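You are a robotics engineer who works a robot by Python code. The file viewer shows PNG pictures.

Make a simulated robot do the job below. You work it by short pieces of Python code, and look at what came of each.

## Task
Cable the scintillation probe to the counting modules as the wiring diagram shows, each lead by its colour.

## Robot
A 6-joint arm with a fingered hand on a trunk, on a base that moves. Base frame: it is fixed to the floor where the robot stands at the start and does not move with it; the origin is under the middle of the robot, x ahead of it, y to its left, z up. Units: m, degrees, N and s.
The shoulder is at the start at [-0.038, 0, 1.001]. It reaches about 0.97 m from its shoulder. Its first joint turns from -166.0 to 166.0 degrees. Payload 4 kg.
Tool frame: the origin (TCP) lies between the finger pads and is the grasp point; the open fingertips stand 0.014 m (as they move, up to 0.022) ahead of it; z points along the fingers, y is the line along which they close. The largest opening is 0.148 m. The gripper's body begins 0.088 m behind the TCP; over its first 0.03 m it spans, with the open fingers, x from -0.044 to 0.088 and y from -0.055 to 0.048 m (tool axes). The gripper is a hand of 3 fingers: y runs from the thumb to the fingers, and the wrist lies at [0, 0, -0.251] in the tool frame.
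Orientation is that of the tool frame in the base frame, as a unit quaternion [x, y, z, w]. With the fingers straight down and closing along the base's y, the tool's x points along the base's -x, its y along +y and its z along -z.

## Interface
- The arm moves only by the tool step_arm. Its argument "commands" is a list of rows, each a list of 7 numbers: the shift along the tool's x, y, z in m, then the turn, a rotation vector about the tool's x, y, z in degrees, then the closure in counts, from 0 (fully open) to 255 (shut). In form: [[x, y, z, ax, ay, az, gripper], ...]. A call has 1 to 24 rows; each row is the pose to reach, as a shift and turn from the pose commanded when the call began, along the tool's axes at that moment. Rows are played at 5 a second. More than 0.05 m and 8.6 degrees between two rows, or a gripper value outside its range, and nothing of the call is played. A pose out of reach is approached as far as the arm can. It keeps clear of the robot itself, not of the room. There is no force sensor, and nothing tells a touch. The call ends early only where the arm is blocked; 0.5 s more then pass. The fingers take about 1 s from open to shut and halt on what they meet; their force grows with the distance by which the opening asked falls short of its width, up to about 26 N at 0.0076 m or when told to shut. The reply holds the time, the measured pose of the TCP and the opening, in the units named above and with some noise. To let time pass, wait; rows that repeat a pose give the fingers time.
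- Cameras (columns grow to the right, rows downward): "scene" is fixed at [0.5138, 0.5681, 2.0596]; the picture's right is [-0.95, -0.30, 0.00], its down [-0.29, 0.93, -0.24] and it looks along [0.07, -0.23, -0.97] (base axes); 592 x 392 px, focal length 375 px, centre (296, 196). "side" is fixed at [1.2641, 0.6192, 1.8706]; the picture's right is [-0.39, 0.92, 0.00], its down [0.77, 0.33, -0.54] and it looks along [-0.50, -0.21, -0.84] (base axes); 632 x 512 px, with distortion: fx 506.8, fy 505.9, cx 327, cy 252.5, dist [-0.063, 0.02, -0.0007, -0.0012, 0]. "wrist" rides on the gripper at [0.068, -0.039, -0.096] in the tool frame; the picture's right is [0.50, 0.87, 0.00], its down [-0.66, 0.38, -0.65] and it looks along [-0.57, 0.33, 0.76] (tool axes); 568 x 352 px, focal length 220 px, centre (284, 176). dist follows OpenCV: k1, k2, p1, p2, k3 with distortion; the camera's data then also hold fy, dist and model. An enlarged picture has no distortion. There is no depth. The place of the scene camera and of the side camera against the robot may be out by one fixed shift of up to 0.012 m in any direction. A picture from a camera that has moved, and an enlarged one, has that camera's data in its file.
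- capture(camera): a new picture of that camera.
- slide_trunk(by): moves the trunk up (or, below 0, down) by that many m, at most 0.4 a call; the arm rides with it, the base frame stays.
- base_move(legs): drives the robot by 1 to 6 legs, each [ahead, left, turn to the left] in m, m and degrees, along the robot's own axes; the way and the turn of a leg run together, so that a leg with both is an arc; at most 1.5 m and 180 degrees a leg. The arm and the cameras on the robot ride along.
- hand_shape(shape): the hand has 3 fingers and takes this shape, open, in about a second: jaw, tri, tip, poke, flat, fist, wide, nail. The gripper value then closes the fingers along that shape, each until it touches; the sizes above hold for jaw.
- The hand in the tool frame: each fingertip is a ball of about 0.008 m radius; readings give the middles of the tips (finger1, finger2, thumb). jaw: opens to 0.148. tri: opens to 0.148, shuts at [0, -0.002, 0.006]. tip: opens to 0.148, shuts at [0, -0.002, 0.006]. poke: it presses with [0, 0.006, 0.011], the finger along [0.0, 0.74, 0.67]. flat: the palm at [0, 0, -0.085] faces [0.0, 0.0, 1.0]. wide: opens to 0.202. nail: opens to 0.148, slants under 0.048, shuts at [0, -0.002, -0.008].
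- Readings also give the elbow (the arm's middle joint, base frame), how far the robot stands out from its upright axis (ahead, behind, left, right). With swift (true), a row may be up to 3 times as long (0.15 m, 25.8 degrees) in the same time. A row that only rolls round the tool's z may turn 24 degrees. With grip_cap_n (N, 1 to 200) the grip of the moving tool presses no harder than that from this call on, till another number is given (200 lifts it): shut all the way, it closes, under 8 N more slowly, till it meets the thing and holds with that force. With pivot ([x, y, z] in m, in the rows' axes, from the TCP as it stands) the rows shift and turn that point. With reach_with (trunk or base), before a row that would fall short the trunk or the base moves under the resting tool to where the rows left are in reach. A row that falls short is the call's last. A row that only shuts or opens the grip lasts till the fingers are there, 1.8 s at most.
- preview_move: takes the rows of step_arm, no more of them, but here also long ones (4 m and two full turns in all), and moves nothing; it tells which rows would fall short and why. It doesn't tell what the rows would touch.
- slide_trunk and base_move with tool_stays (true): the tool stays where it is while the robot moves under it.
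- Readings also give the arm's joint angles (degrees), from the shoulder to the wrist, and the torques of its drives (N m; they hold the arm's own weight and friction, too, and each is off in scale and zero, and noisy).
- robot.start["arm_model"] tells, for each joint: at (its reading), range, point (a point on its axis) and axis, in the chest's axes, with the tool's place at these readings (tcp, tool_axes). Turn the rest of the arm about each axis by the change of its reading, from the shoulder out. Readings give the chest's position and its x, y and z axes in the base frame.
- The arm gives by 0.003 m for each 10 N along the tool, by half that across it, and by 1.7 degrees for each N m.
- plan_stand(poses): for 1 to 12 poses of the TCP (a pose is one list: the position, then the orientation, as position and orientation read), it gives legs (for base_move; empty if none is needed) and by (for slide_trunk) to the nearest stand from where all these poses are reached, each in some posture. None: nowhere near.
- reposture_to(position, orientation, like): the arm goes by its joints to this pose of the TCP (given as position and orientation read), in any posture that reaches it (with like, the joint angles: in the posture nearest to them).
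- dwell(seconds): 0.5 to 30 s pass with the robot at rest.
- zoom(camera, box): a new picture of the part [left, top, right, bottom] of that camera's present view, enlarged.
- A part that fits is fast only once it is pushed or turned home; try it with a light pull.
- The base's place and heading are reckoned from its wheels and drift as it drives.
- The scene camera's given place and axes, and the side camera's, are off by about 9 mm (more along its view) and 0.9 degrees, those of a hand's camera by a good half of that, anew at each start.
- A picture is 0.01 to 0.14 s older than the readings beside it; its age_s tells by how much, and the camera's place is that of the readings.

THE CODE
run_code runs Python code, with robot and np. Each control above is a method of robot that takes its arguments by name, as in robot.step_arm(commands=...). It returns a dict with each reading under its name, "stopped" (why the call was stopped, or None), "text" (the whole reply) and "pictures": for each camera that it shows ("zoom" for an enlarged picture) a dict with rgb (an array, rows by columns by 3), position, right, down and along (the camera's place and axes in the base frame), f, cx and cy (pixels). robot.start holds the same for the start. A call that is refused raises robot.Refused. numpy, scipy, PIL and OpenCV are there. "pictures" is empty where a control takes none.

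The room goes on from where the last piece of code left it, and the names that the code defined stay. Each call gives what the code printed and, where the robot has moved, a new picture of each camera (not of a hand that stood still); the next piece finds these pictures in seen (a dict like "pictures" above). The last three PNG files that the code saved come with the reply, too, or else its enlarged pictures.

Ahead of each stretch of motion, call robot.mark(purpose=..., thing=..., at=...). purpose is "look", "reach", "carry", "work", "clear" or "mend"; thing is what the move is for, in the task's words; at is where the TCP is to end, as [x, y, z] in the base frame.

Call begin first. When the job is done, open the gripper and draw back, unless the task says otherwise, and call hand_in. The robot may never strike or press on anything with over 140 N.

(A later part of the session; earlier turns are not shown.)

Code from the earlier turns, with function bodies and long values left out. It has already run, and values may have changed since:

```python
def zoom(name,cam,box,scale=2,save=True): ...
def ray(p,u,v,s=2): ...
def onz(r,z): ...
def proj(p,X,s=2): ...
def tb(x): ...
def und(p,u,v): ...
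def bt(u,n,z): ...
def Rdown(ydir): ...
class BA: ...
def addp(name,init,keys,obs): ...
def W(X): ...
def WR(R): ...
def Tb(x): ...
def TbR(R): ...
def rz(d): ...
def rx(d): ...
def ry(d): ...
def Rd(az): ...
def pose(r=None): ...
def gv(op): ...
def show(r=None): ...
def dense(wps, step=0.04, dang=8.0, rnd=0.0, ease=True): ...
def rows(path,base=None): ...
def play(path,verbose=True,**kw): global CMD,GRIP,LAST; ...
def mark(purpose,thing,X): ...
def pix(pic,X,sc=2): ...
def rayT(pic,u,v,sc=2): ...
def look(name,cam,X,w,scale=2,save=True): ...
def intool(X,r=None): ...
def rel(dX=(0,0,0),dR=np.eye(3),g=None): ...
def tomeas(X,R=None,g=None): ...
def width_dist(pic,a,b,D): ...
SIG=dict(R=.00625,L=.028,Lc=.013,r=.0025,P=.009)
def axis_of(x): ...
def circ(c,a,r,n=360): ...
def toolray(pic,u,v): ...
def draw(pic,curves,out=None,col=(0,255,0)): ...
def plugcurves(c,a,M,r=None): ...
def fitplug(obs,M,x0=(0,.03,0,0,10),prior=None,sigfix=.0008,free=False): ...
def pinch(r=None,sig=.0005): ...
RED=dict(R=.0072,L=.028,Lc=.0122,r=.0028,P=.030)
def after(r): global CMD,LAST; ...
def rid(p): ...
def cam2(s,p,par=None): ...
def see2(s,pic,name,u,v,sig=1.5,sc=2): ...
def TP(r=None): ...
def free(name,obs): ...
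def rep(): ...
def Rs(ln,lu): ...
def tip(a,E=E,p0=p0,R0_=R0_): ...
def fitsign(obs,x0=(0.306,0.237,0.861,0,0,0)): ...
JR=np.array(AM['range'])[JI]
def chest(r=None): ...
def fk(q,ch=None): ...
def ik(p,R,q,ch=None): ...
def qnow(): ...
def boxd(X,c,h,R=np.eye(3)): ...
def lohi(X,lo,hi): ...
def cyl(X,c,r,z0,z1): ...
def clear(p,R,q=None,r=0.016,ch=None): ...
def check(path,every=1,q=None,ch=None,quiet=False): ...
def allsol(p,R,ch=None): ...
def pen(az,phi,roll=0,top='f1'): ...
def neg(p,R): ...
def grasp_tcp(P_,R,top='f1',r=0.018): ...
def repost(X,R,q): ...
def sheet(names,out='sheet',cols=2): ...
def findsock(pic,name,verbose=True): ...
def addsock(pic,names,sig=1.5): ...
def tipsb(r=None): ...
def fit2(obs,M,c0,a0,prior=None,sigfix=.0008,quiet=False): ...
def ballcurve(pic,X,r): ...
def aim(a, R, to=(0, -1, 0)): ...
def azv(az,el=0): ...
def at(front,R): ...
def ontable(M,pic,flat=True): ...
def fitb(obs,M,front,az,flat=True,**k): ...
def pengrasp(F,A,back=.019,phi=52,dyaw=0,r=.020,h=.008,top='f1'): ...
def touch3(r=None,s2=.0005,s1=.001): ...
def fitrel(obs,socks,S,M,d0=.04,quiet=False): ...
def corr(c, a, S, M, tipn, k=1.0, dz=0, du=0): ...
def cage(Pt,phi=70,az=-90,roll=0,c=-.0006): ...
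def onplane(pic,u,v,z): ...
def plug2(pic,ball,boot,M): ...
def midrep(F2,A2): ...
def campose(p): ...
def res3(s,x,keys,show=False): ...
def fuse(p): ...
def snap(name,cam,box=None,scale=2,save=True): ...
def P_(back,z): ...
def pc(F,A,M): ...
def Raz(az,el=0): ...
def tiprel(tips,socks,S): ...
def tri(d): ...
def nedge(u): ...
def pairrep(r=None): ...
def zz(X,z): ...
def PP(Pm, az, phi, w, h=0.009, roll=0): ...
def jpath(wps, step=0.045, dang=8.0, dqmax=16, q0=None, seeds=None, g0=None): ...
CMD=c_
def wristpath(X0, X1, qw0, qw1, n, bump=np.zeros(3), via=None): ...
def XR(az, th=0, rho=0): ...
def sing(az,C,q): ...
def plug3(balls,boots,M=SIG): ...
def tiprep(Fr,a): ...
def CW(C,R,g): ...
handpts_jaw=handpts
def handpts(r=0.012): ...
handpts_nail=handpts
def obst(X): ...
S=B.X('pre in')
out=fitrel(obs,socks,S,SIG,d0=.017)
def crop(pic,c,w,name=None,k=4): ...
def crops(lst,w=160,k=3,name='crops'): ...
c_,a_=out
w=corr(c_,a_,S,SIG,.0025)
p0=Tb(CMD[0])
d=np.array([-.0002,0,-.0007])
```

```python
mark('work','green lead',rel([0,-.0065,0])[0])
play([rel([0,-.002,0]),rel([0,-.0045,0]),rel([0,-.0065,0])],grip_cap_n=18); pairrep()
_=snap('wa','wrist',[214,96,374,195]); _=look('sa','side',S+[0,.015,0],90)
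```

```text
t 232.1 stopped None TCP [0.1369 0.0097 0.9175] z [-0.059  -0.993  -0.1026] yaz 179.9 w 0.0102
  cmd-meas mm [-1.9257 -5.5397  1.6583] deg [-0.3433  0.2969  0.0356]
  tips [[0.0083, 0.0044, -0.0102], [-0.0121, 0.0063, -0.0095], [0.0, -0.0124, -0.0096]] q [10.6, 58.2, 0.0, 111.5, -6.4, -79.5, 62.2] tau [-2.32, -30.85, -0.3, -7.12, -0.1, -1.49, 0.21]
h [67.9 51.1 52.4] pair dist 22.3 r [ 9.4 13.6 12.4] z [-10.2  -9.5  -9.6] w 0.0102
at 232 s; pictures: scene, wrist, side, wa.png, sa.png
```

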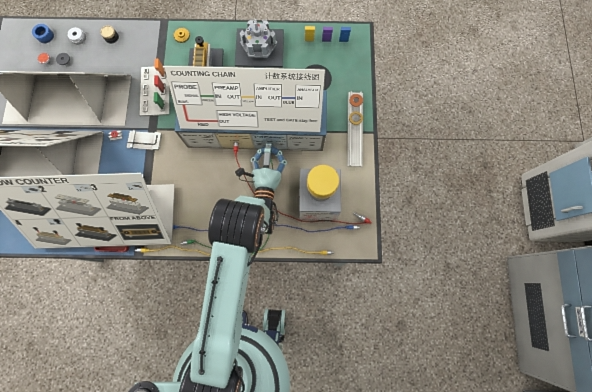

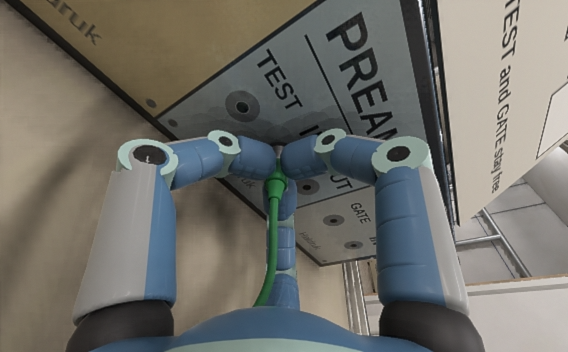

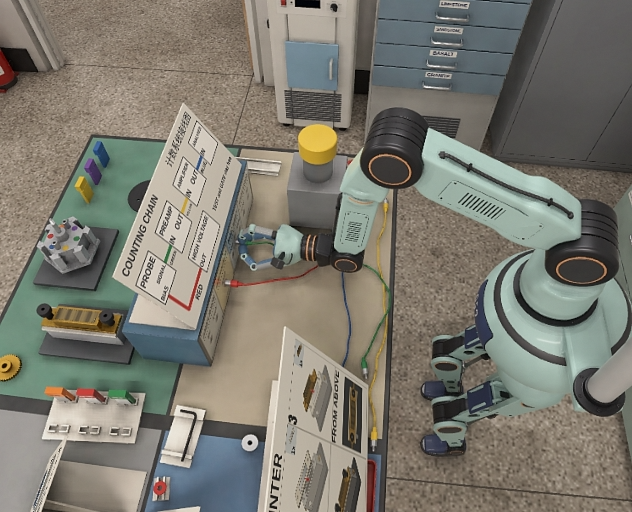

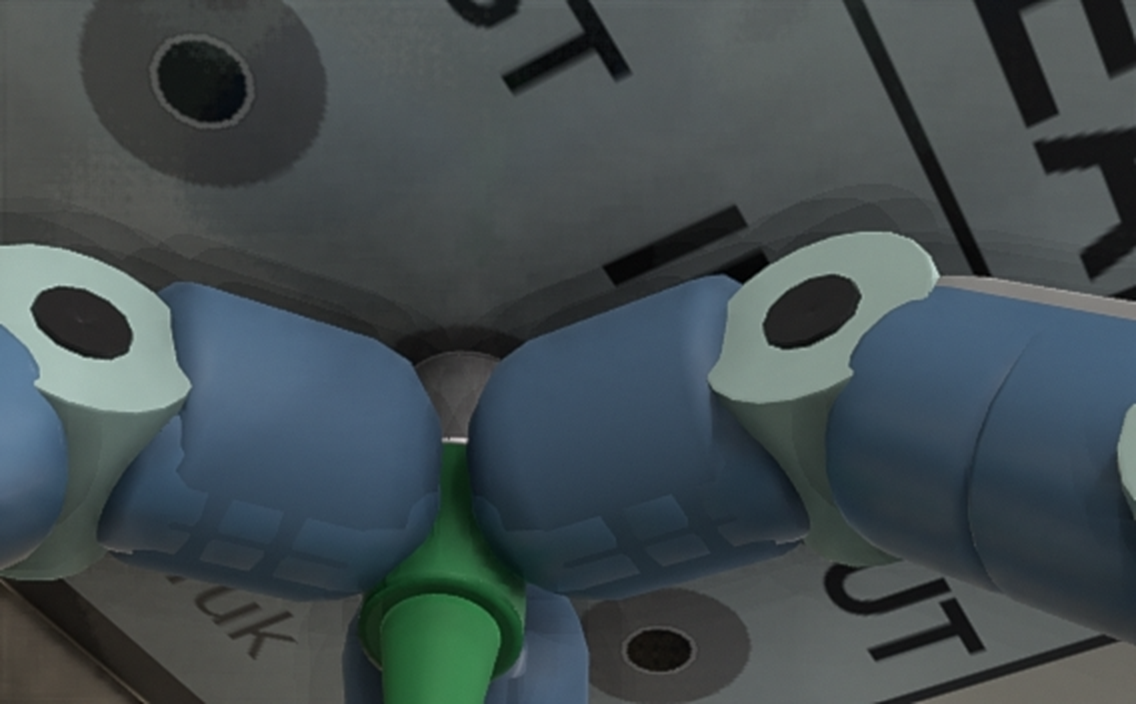

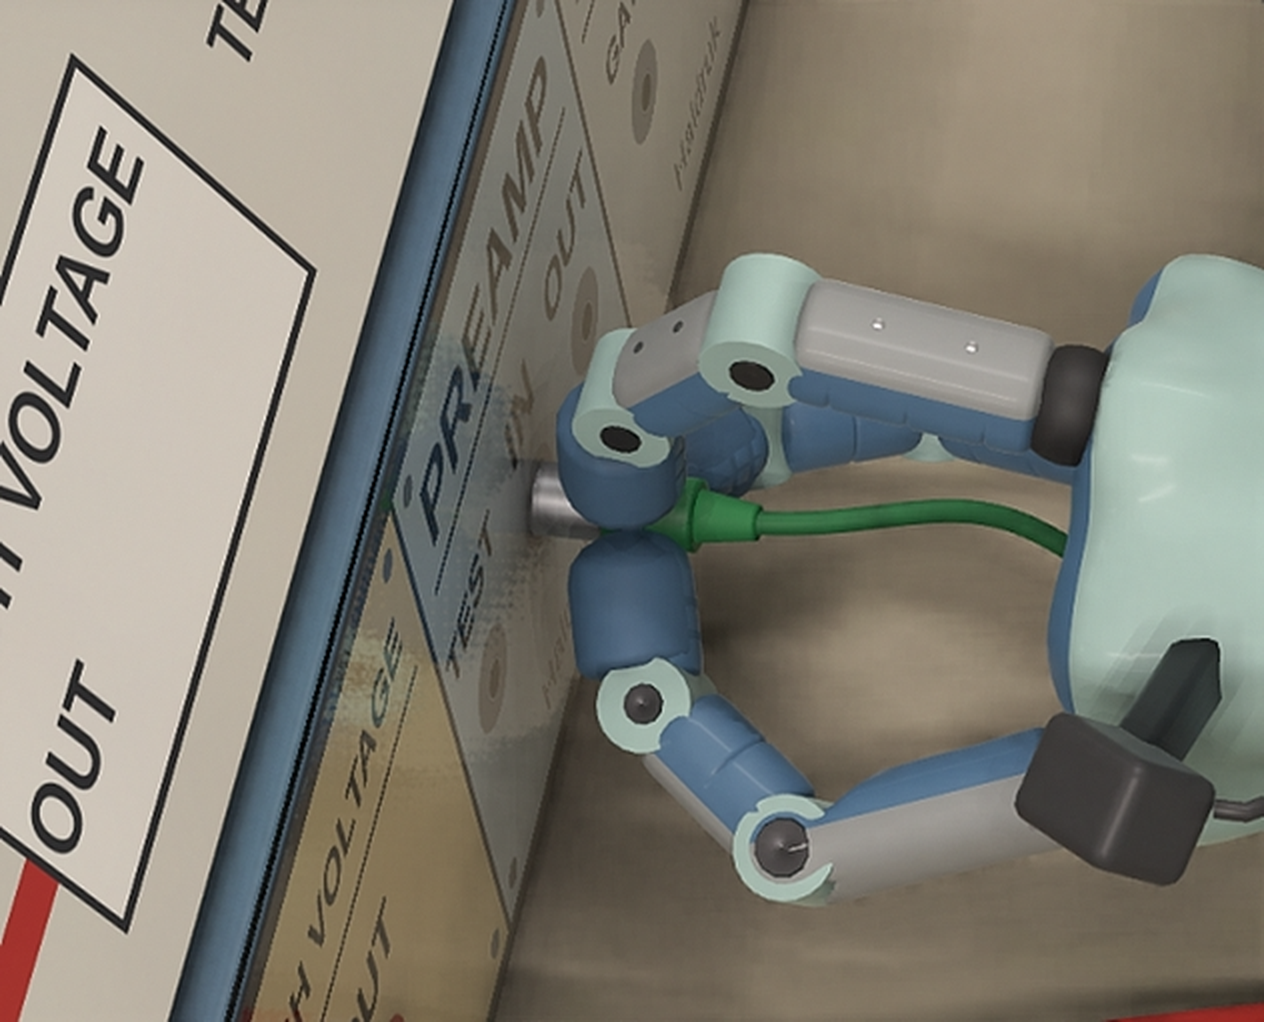

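```python
mark('work','green lead',rel([.001,.009,0])[0])
play([rel([.001,.005,0]),rel([.0013,.009,0])]); pairrep()
_=look('sa','side',S+[0,.015,0],90); _=look('s2','side',[.1,.25,.87],300); _=look('c2','scene',[.1,.25,.87],260)
```

```text
t 233.0 stopped None TCP [0.1369 0.0113 0.9179] z [-0.0566 -0.9933 -0.1012] yaz 180.0 w 0.0087
  cmd-meas mm [-0.6265  1.784   1.2583] deg [-0.262   0.2888 -0.1037]
  tips [[0.0088, 0.0036, -0.0086], [-0.0121, 0.0063, -0.0095], [-0.0001, -0.0123, -0.009]] q [10.7, 58.1, 0.0, 112.1, -6.5, -80.1, 62.1] tau [-2.31, -25.76, -0.17, -2.99, -0.53, -1.23, 0.12]
h [68.2 51.4 52.7] pair dist 22.1 r [ 9.5 13.6 12.3] z [-8.6 -9.5 -9. ] w 0.0087
at 233 s; pictures: scene, wrist, side, sa.png, s2.png, c2.png
```

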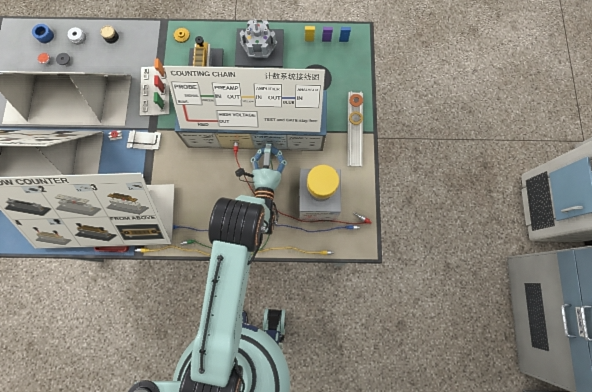

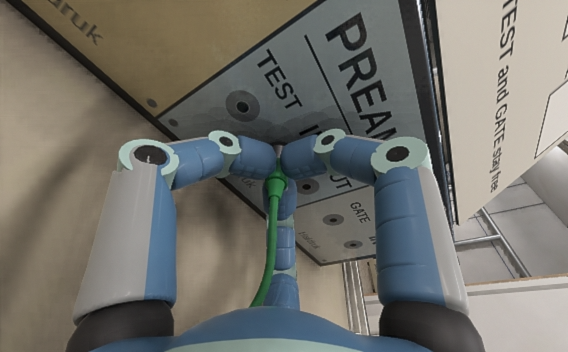

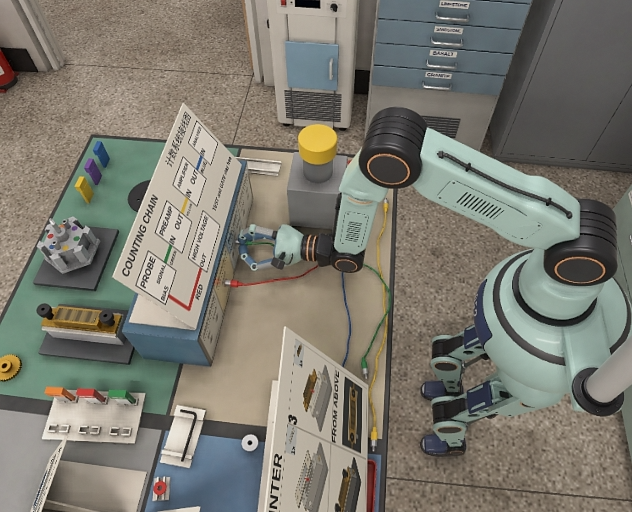

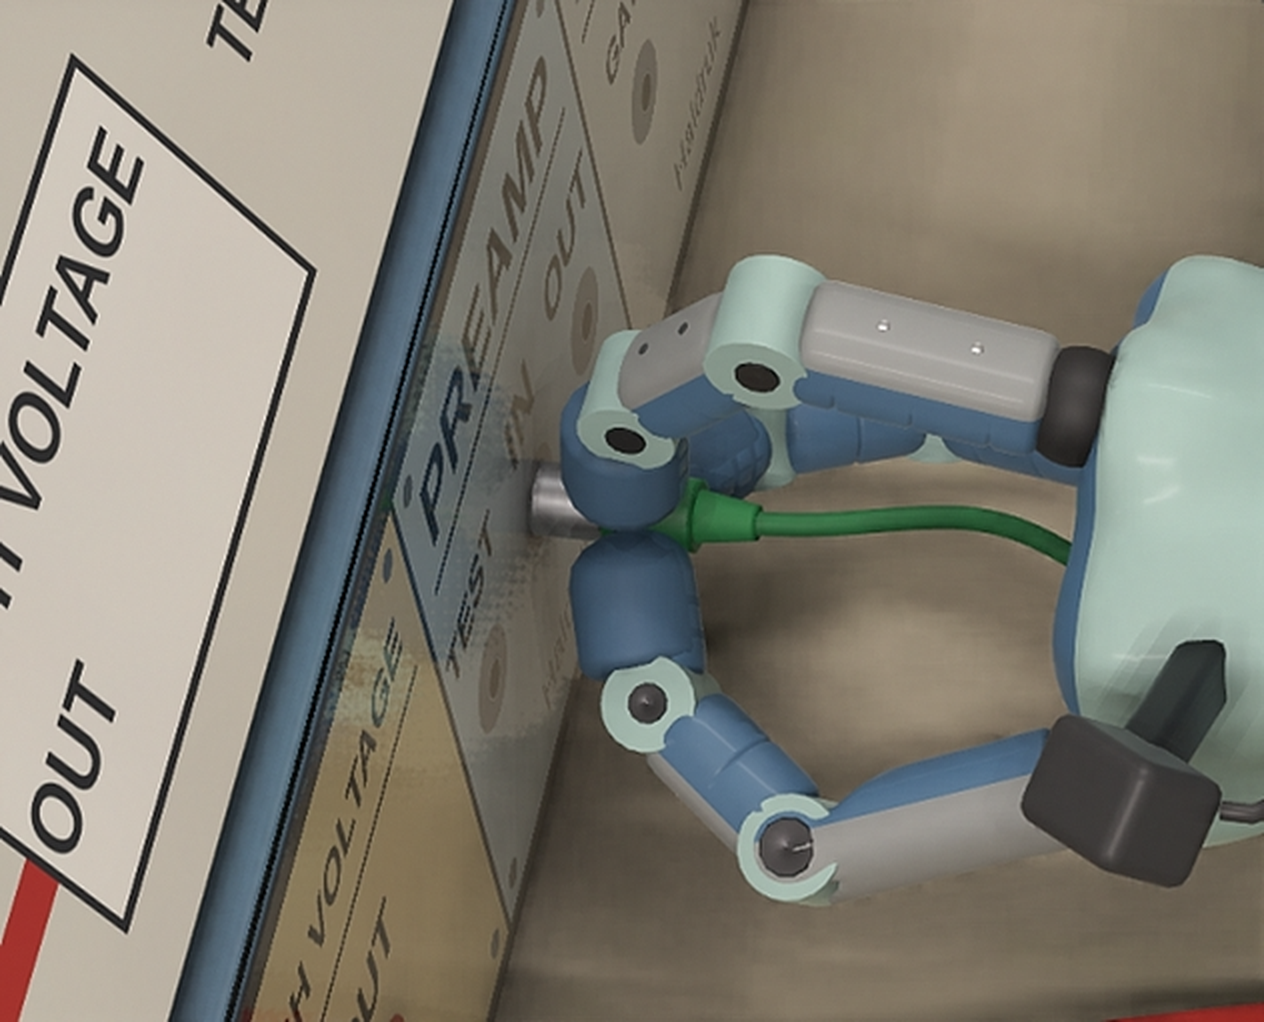

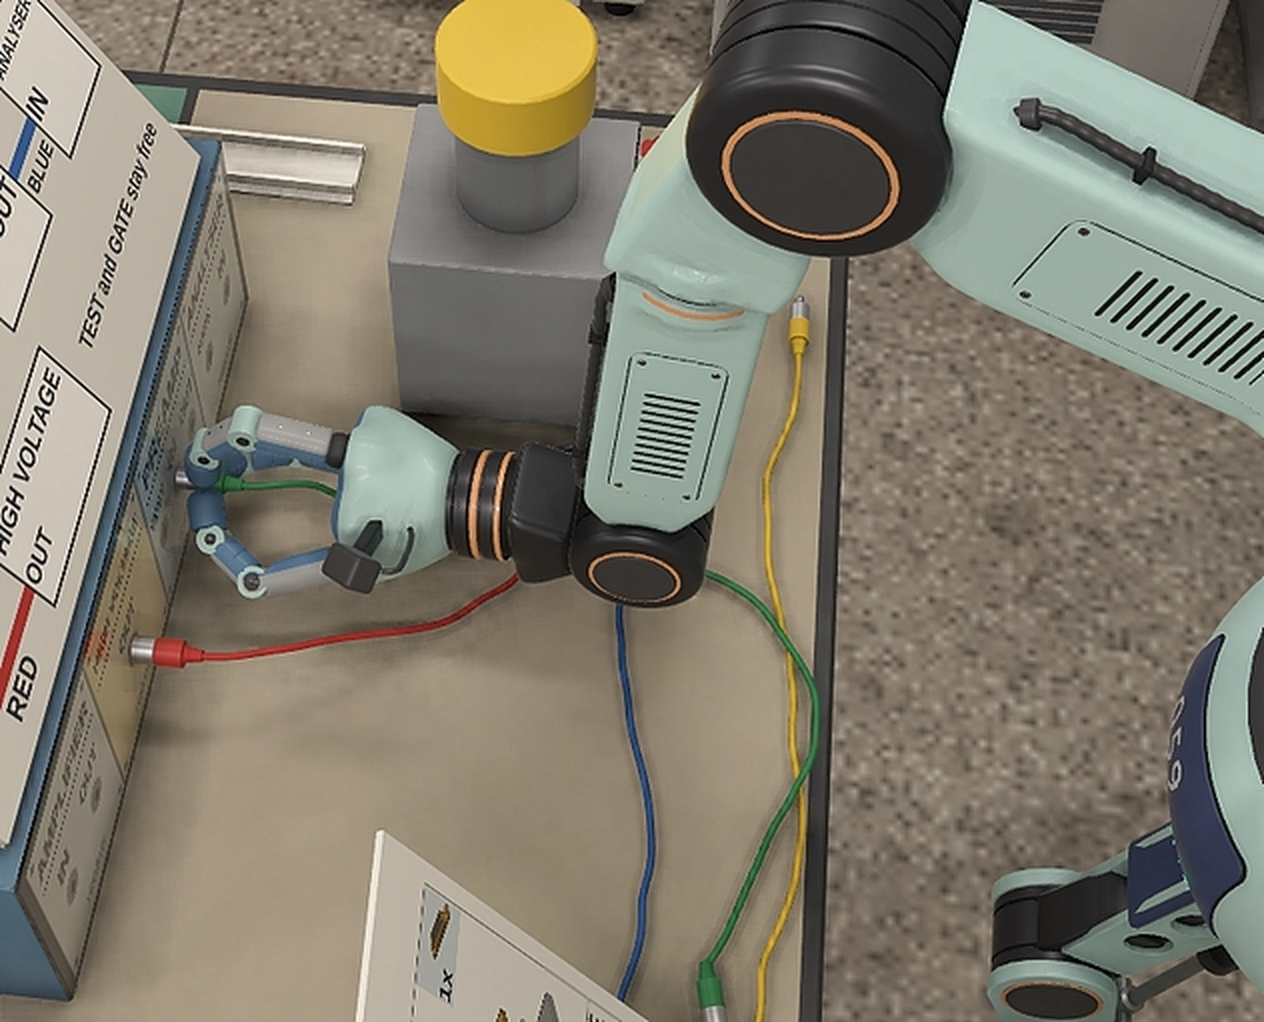

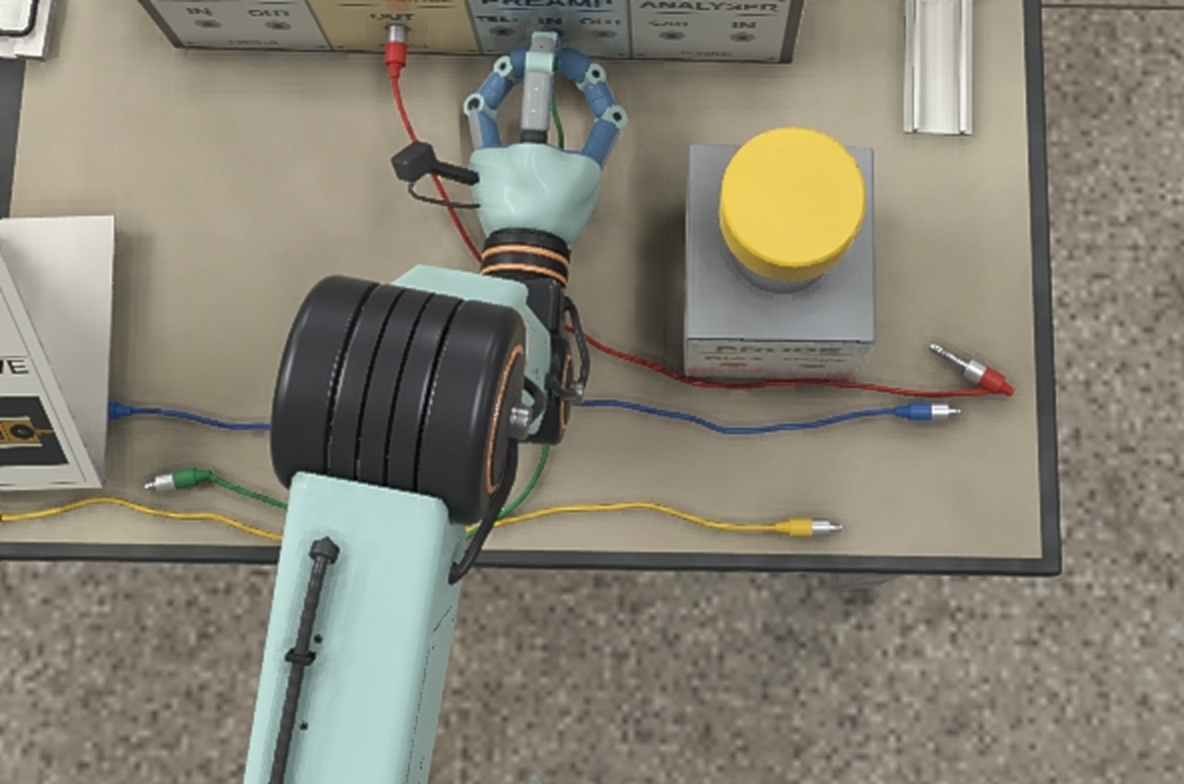

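```python
_=look('ca','scene',[-.15,.24,.866],70); _=look('sa','side',[-.15,.25,.866],100)
print(JR)
```

```text
[[-164.  164.]
 [ -84.  118.]
 [   2.  147.]
 [-164.  164.]
 [-115.  115.]
 [-172.  172.]]
at 233 s; pictures: ca.png, sa.png
```

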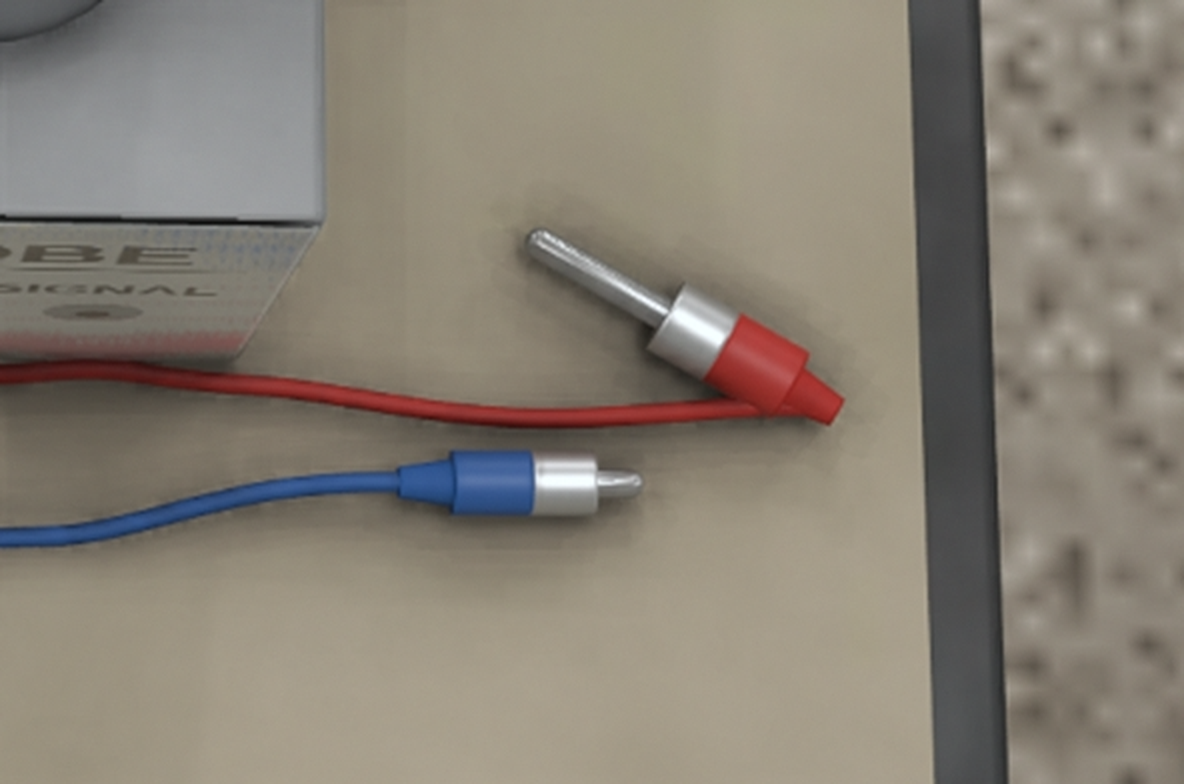

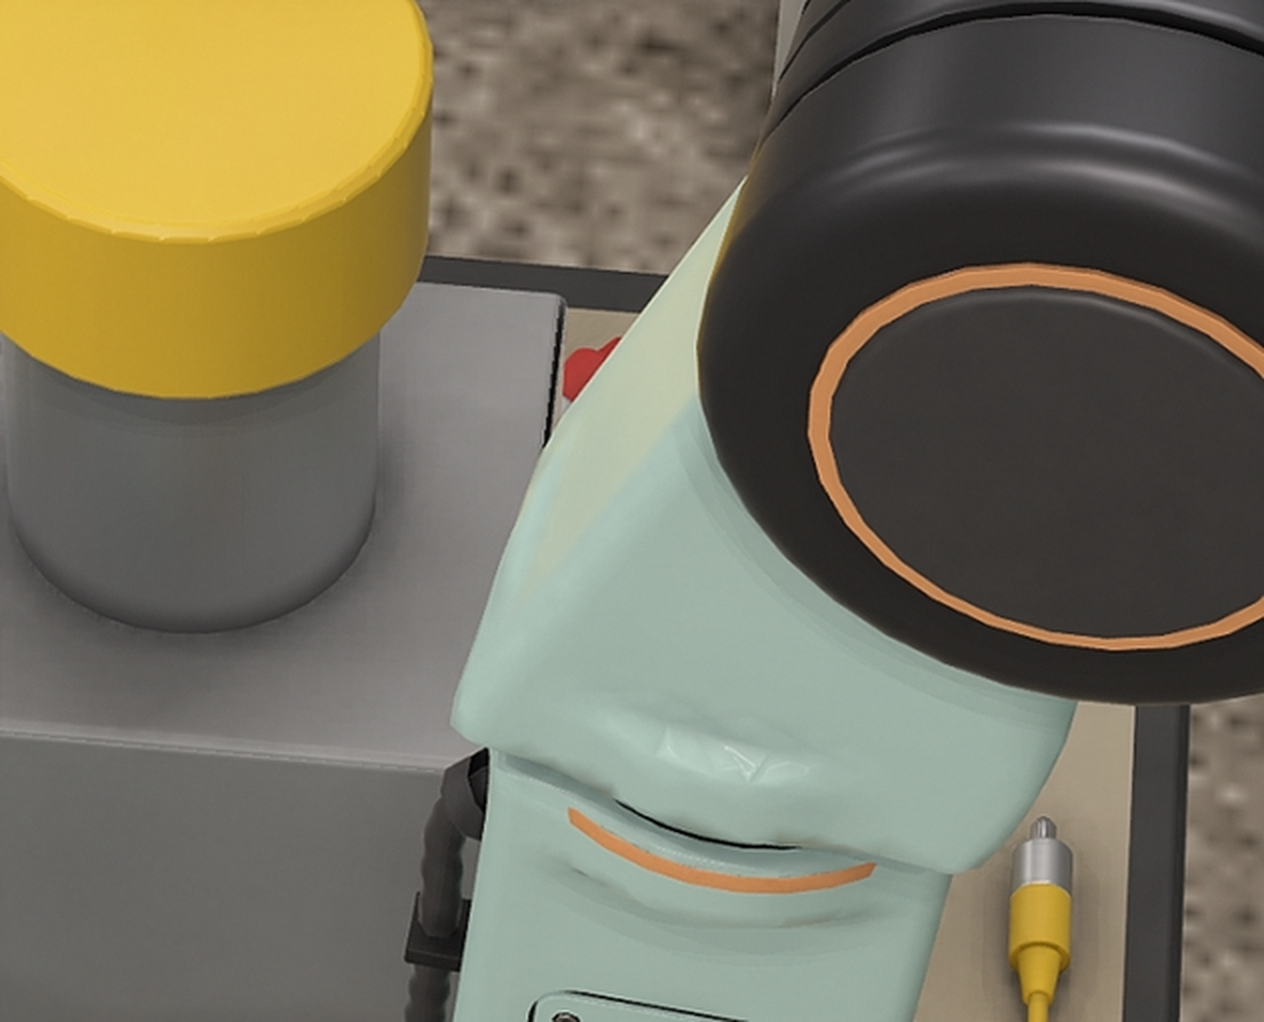

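```python
FR,AR=plug2('ca',(539,243),(836,413),RED)
print('cord',[onplane('ca',*uv,.8626).round(4) for uv in [(700,412),(550,417),(400,402),(250,381),(100,370)]])
Q=FR-AR*.025; TH=np.array([0,-.058,.006]); RN=XR(-100,0,-15)
def thumb(az,l=.046,s=.012,h=.009):
    a=azv(az); lf=np.cross([0,0,1],a); X=Q+a*l+lf*s; X[2]=.86+h; return X
print([thumb(a).round(4) for a in (-28.5,-45,-65,-85)])
T0=np.array([-.136,.228,.869]); offz=np.array([0,0,.002])
def TW(X,g=gv(.10)): return (X+offz-RN@TH,RN,g)
p0,R0_=Tb(CMD[0]),TbR(CMD[1])
w0=(p0+[0,-.001,0],R0_,gv(.04))
wps=[(p0+[0,.022,.05],rx(12)@R0_,gv(.04)),([.135,.20,.975],pen(-98,38),gv(.04)),([.05,.335,.95],pen(-115,3),gv(.04)),([-.14,.315,.935],XR(-100,0,-8),gv(.06)),TW(T0+[0,0,.028])]
seeds={2:[25,20,125,5,28,80]}
path=jpath(wps,seeds=seeds,g0=gv(.04),dqmax=14); q=check(path,2)
```

```text
front [-0.1622  0.2255  0.8672] az -29.4 len 64.0
cord [array([-0.1699,  0.2435,  0.8626]), array([-0.1414,  0.2451,  0.8626]), array([-0.1129,  0.2429,  0.8626]), array([-0.0844,  0.2395,  0.8626]), array([-0.0559,  0.2381,  0.8626])]
[array([-0.1378,  0.2263,  0.869 ]), array([-0.143 ,  0.2137,  0.869 ]), array([-0.1537,  0.2011,  0.869 ]), array([-0.168,  0.193,  0.869])]
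0 [0.136 0.015 0.941] [ 11.  52. 116.  -7. -75.  62.] dq 6 
2 [0.139 0.063 0.986] [ 12.  34. 127.  -9. -52.  63.] dq 11 
4 [0.142 0.146 0.997] [ 13.  20. 137. -11. -32.  67.] dq 10 
6 [0.131 0.212 0.967] [ 14.  16. 139. -11. -16.  68.] dq 8 
8 [0.097 0.269 0.944] [ 18.  16. 137.  -6.   0.  63.] dq 8 
10 [0.07  0.323 0.941] [ 25.  16. 134.   4.  18.  54.] dq 9 
12 [-0.002  0.331  0.956] [ 35.  19. 125.   5.  28.  52.] dq 5 
14 [-0.089  0.326  0.945] [ 42.  26. 115.  -1.  31.  57.] dq 5 
16 [-0.167  0.294  0.929] [ 44.  36. 100.  -9.  35.  65.] dq 8 
18 [-0.19   0.237  0.92 ] [ 40.  42.  89. -16.  38.  74.] dq 3 
rows 19 max dq 12 {'table': (40, 'f270', 18), 'bin': (9, 'f30', 0), 'diag': (15, 'f30', 0), 'probe': (2, 'f270', 18), 'sign': (199, 'cam', 4)}
at 233 s; pictures: none, as the robot has not moved
```

```python
def handpts(r=.012): return handpts_jaw(r) if (r>.04 or SHAPE=='jaw') else handpts_nail(r)
SHAPE='nail'
wps[0]=(p0+[0,.03,.048],rx(10)@R0_,gv(.04))
path=jpath(wps,seeds=seeds,g0=gv(.04),dqmax=14)
nud=[TW(T0+[0,0,.014]),TW(T0+[0,0,.004]),TW(T0),TW(thumb(-36)),TW(thumb(-48)),TW(thumb(-61)),TW(thumb(-74)),TW(thumb(-85))]
q=check(path+nud,30)
mark('clear','green lead',path[4][0])
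play([w0]+path[:4],verbose=False,grip_cap_n=10)
mark('reach','red lead',nud[-1][0])
play(path[4:]+nud); pairrep()
_=snap('wa','wrist',[104,56,464,279]); _=look('sa','side',[-.17,.23,.866],100); _=look('ca','scene',[-.17,.23,.866],80)
```

```text
0 [0.136 0.021 0.94 ] [ 11.  53. 116.  -7. -77.  62.] dq 5 
26 [-0.222  0.202  0.892] [ 40.  51.  76. -14.  42.  72.] dq 2 
rows 27 max dq 11 {'table': (3, 'tip', 21), 'bin': (15, 'f30', 0), 'diag': (21, 'f30', 0), 'probe': (12, 'f270', 18), 'sign': (199, 'cam', 4)}
t 239.9 stopped None TCP [-0.221   0.1991  0.8891] z [-0.2453  0.0483 -0.9682] yaz 170.0 w 0.0974
  cmd-meas mm [-0.6252  3.3708  2.7071] deg [-0.1804  0.566   0.0603]
  tips [[0.0504, 0.0286, 0.0053], [-0.0499, 0.0297, 0.0068], [-0.0001, -0.0582, 0.0062]] q [39.5, 51.5, 0.0, 75.2, -13.8, 43.0, 71.5] tau [0.83, -27.86, -0.35, -4.87, -0.15, -0.1, 0.14]
h [30.9 30.2  8.6] pair dist 101.0 r [57.9 58.1 58.2] z [5.3 6.8 6.2] w 0.0974
at 240 s; pictures: scene, wrist, side, wa.png, sa.png, ca.png
```

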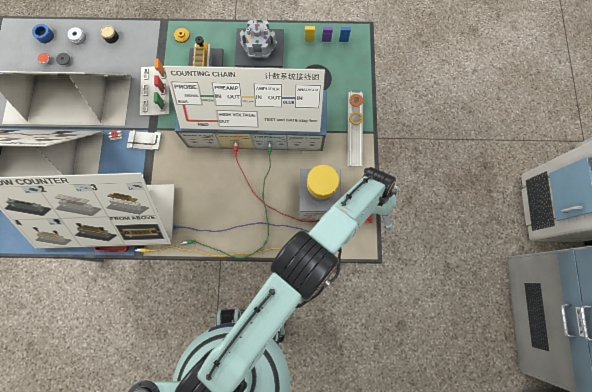

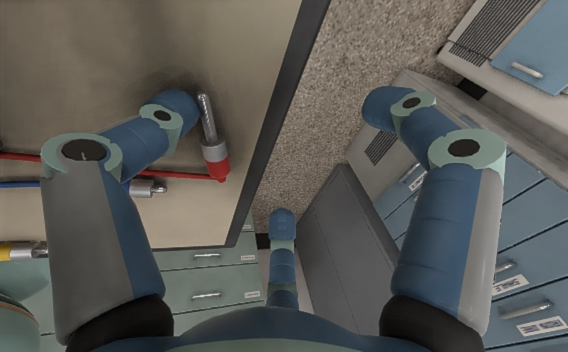

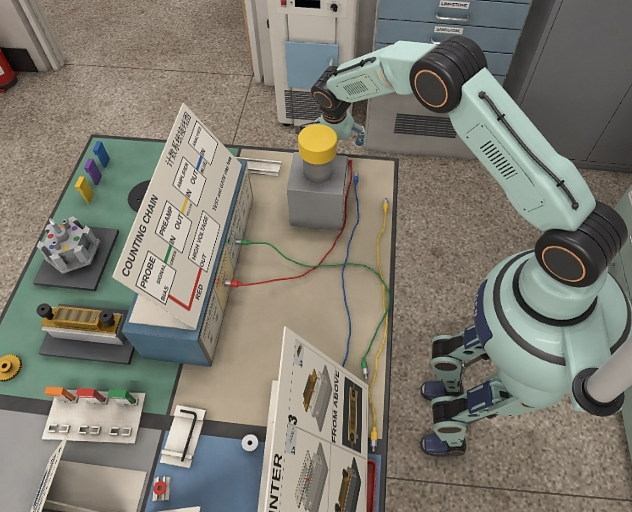

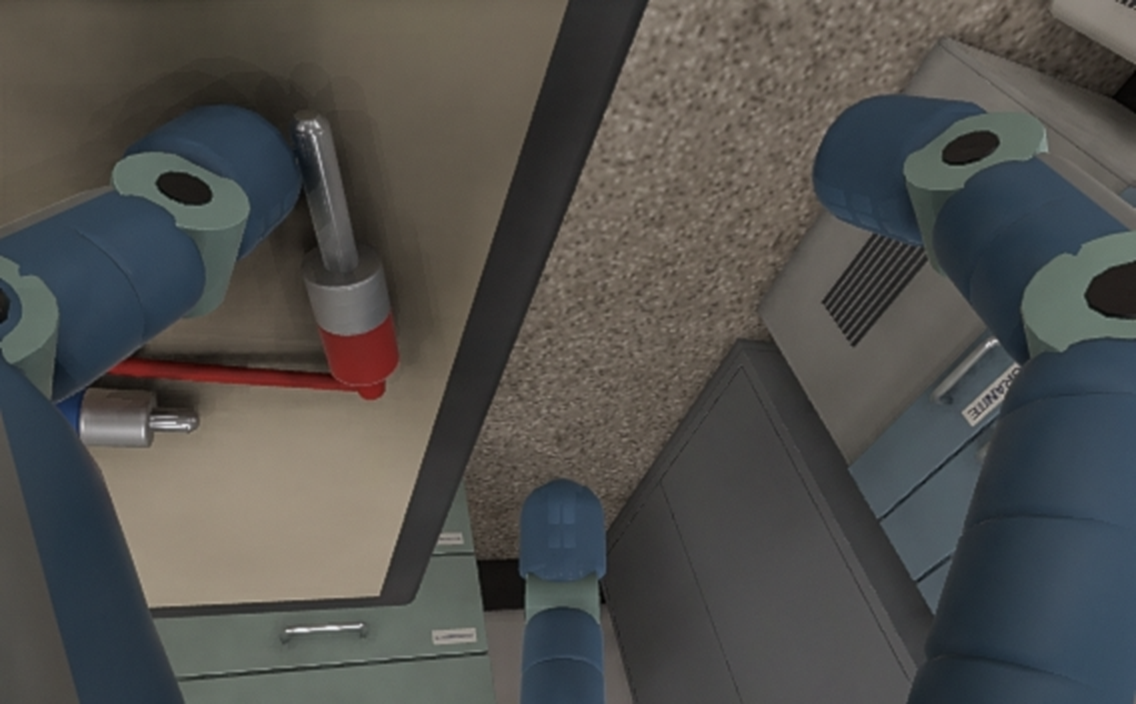

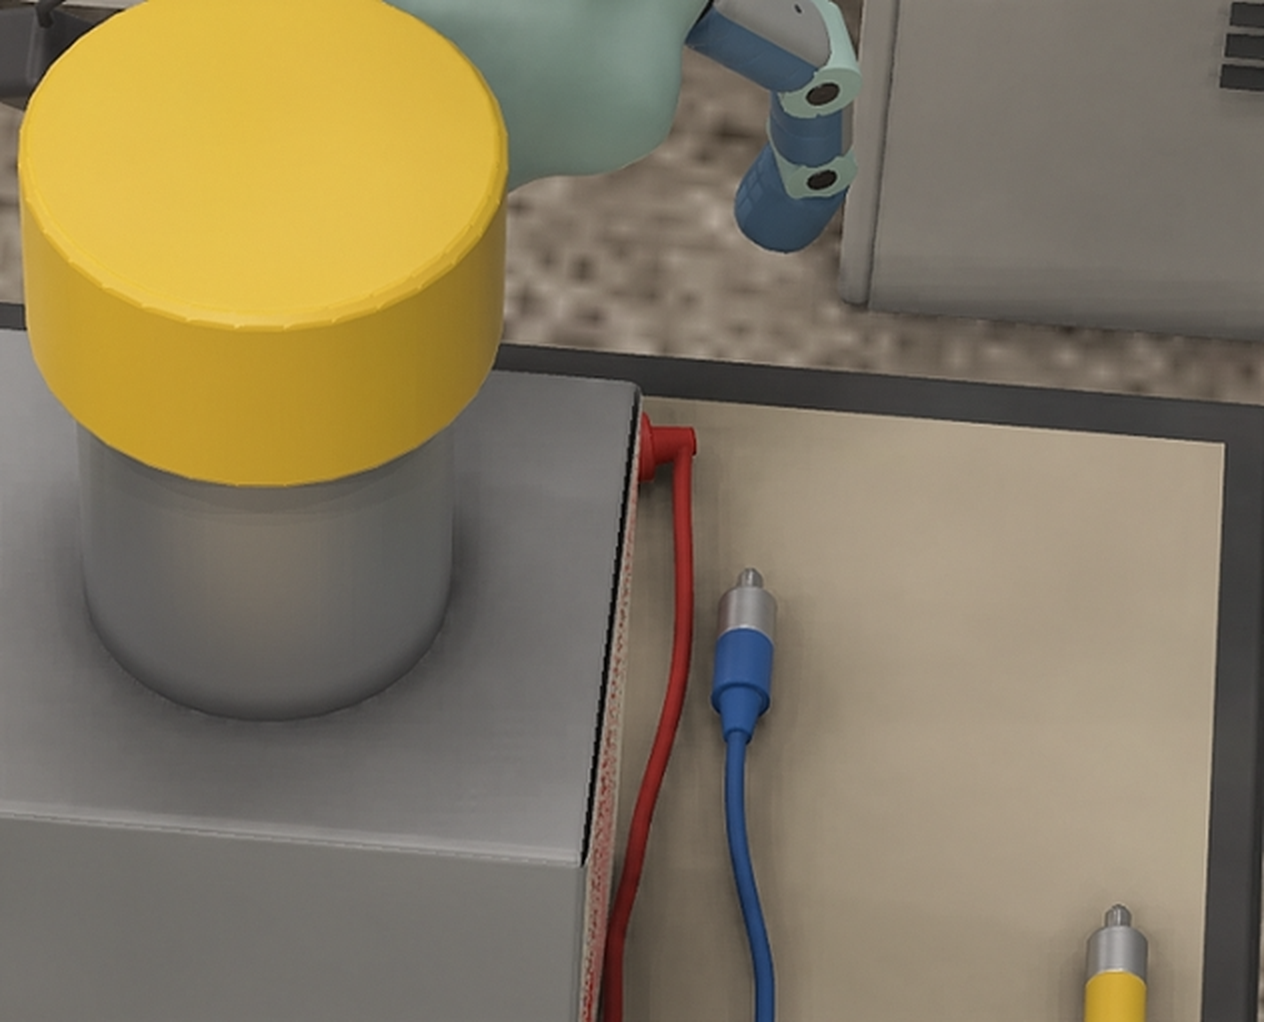

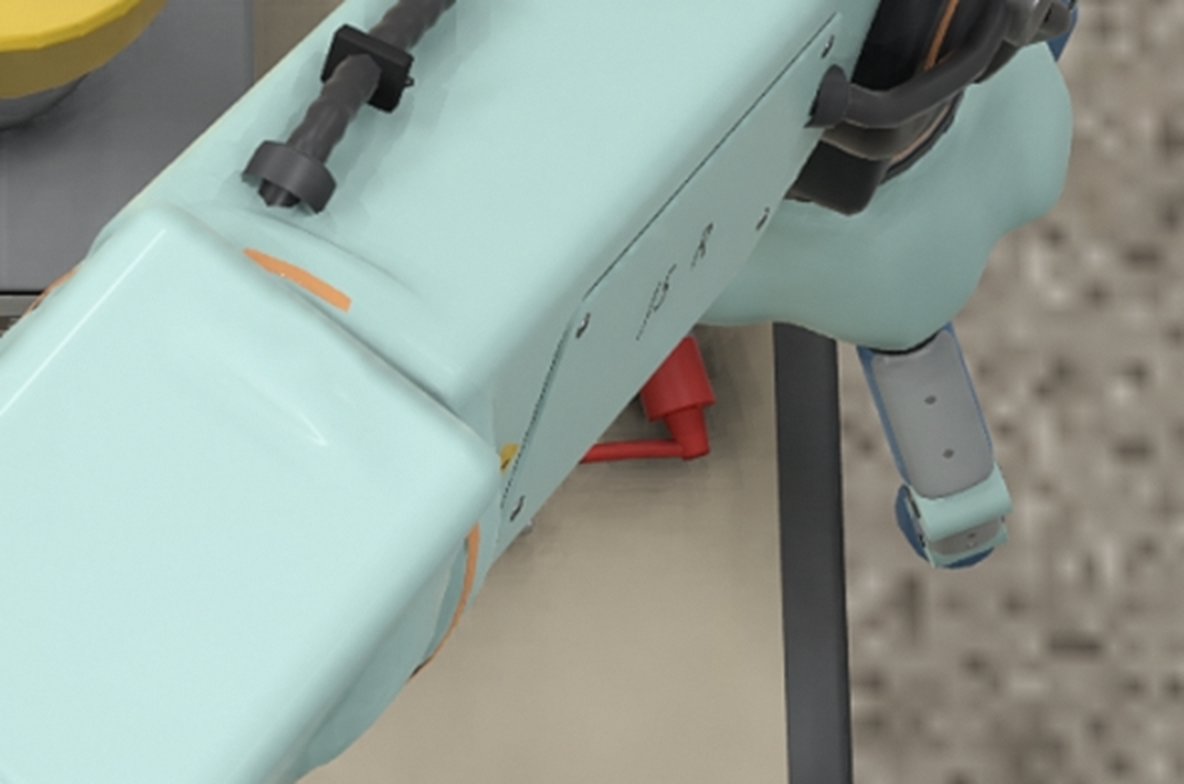

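```python
b=onplane('wa',312,129,.8672); e=onplane('ca',696,455,.8672); e2=onplane('wa',372,390,.8672); print(b,e,e2,np.linalg.norm(b-e))
AR=(b-e)/np.linalg.norm(b-e); FR=(b-AR*(RED['P']-RED['r'])+e+AR*(RED['L']+.0102))/2; print(FR,np.degrees(np.arctan2(AR[1],AR[0])))
for uv in [(568,0),(480,280),(385,590),(645,0),(560,260)]: print(uv,onplane('wa',*uv,.86).round(4))
_=look('c2','scene',[.13,.15,.87],130); _=look('s2','side',[.13,.15,.87],170)
```

```text
[-0.1763  0.1814  0.8672] [-0.1936  0.2423  0.8672] [-0.1947  0.2418  0.8672] 0.06332221953428654
[-0.1835  0.2066  0.8672] -74.20752296490386
(568, 0) [-0.2128  0.1537  0.86  ]
(480, 280) [-0.2133  0.2122  0.86  ]
(385, 590) [-0.2155  0.3511  0.86  ]
(645, 0) [-0.2254  0.1502  0.86  ]
(560, 260) [-0.2292  0.2038  0.86  ]
at 240 s; pictures: c2.png, s2.png
```

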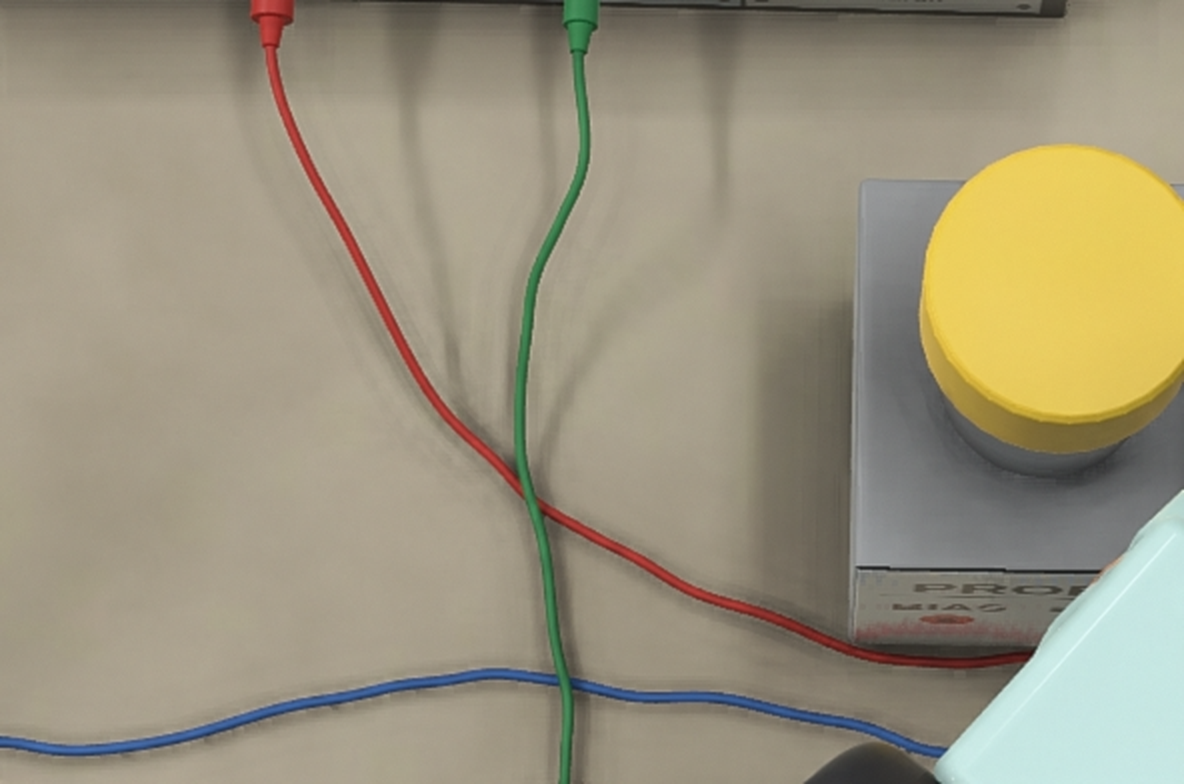

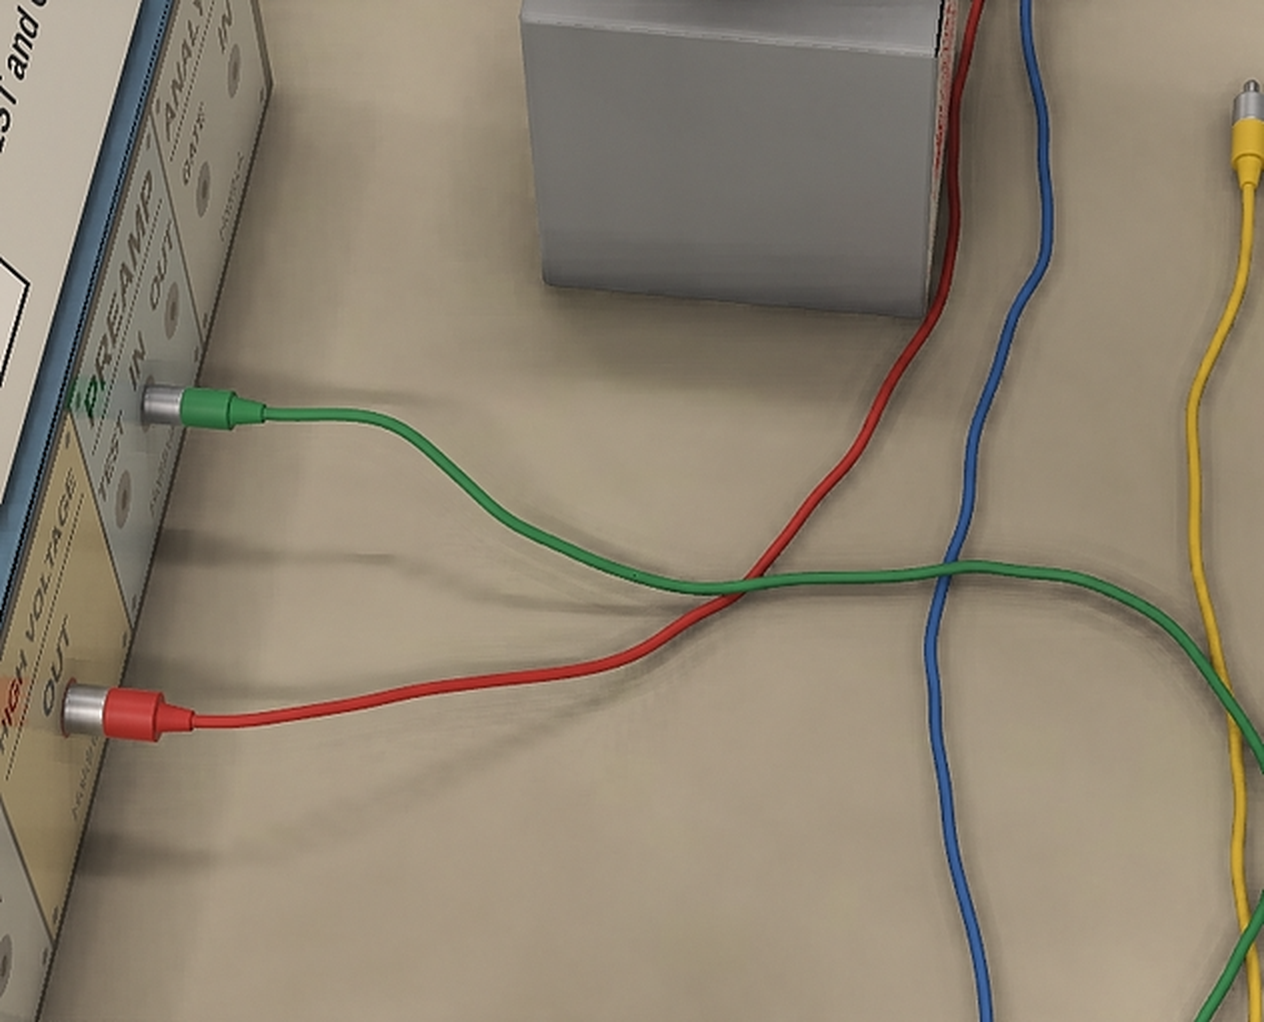

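```python
def xover(F,A,back=.014,h=.014,daz=0,y=-.0045):
    az=np.degrees(np.arctan2(A[1],A[0]))+daz; R=XR(az); X=F-A*back-R@[0,y,0]; X[2]=.86+h; return X,R
XG,RG=xover(FR,AR,.0135,daz=-4); offz=np.array([0,.002,.0025])
p0,R0_=Tb(CMD[0]),TbR(CMD[1])
wps=[(p0+[.004,0,.018],R0_,gv(.09)),(XG+offz+[0,0,.018],RG,gv(.036)),(XG+offz,RG,gv(.036))]
path=dense(wps,.02,7,rnd=.6); q=check(path,3)
mark('reach','red lead',XG-[0,0,.015])
play(path); pairrep()
_=snap('wa','wrist',[164,56,404,205]); _=look('ca','scene',[-.17,.23,.866],80)
```

```text
0 [-0.22   0.202  0.9  ] [ 40.  50.  77. -14.  43.  72.] dq 2 
3 [-0.201  0.214  0.9  ] [42. 49. 78. -1. 46. 46.] dq 9 
6 [-0.192  0.221  0.876] [44. 52. 76.  5. 48. 32.] dq 1 
rows 7 max dq 9 {'table': (12, 'tip', 0), 'bin': (151, 'cam', 1), 'diag': (168, 'cam', 1), 'probe': (31, 'f270', 3), 'sign': (445, 'fore', 0)}
t 241.8 stopped None TCP [-0.1918  0.2184  0.8743] z [ 0.003   0.0027 -1.    ] yaz -167.9 w 0.0385
  cmd-meas mm [0.2593 2.2797 2.2   ] deg [-0.1539  0.1697 -0.3142]
  tips [[0.0223, 0.0127, -0.0073], [-0.0228, 0.0131, -0.0082], [-0.0001, -0.0305, -0.0083]] q [43.6, 52.1, 0.0, 76.0, 5.2, 48.0, 31.9] tau [0.67, -26.35, -0.42, -4.98, 0.18, -0.06, 0.1]
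h [21.5 22.5 22.7] pair dist 49.2 r [25.7 26.3 30.5] z [-7.3 -8.2 -8.3] w 0.0385
at 242 s; pictures: scene, wrist, side, wa.png, ca.png
```

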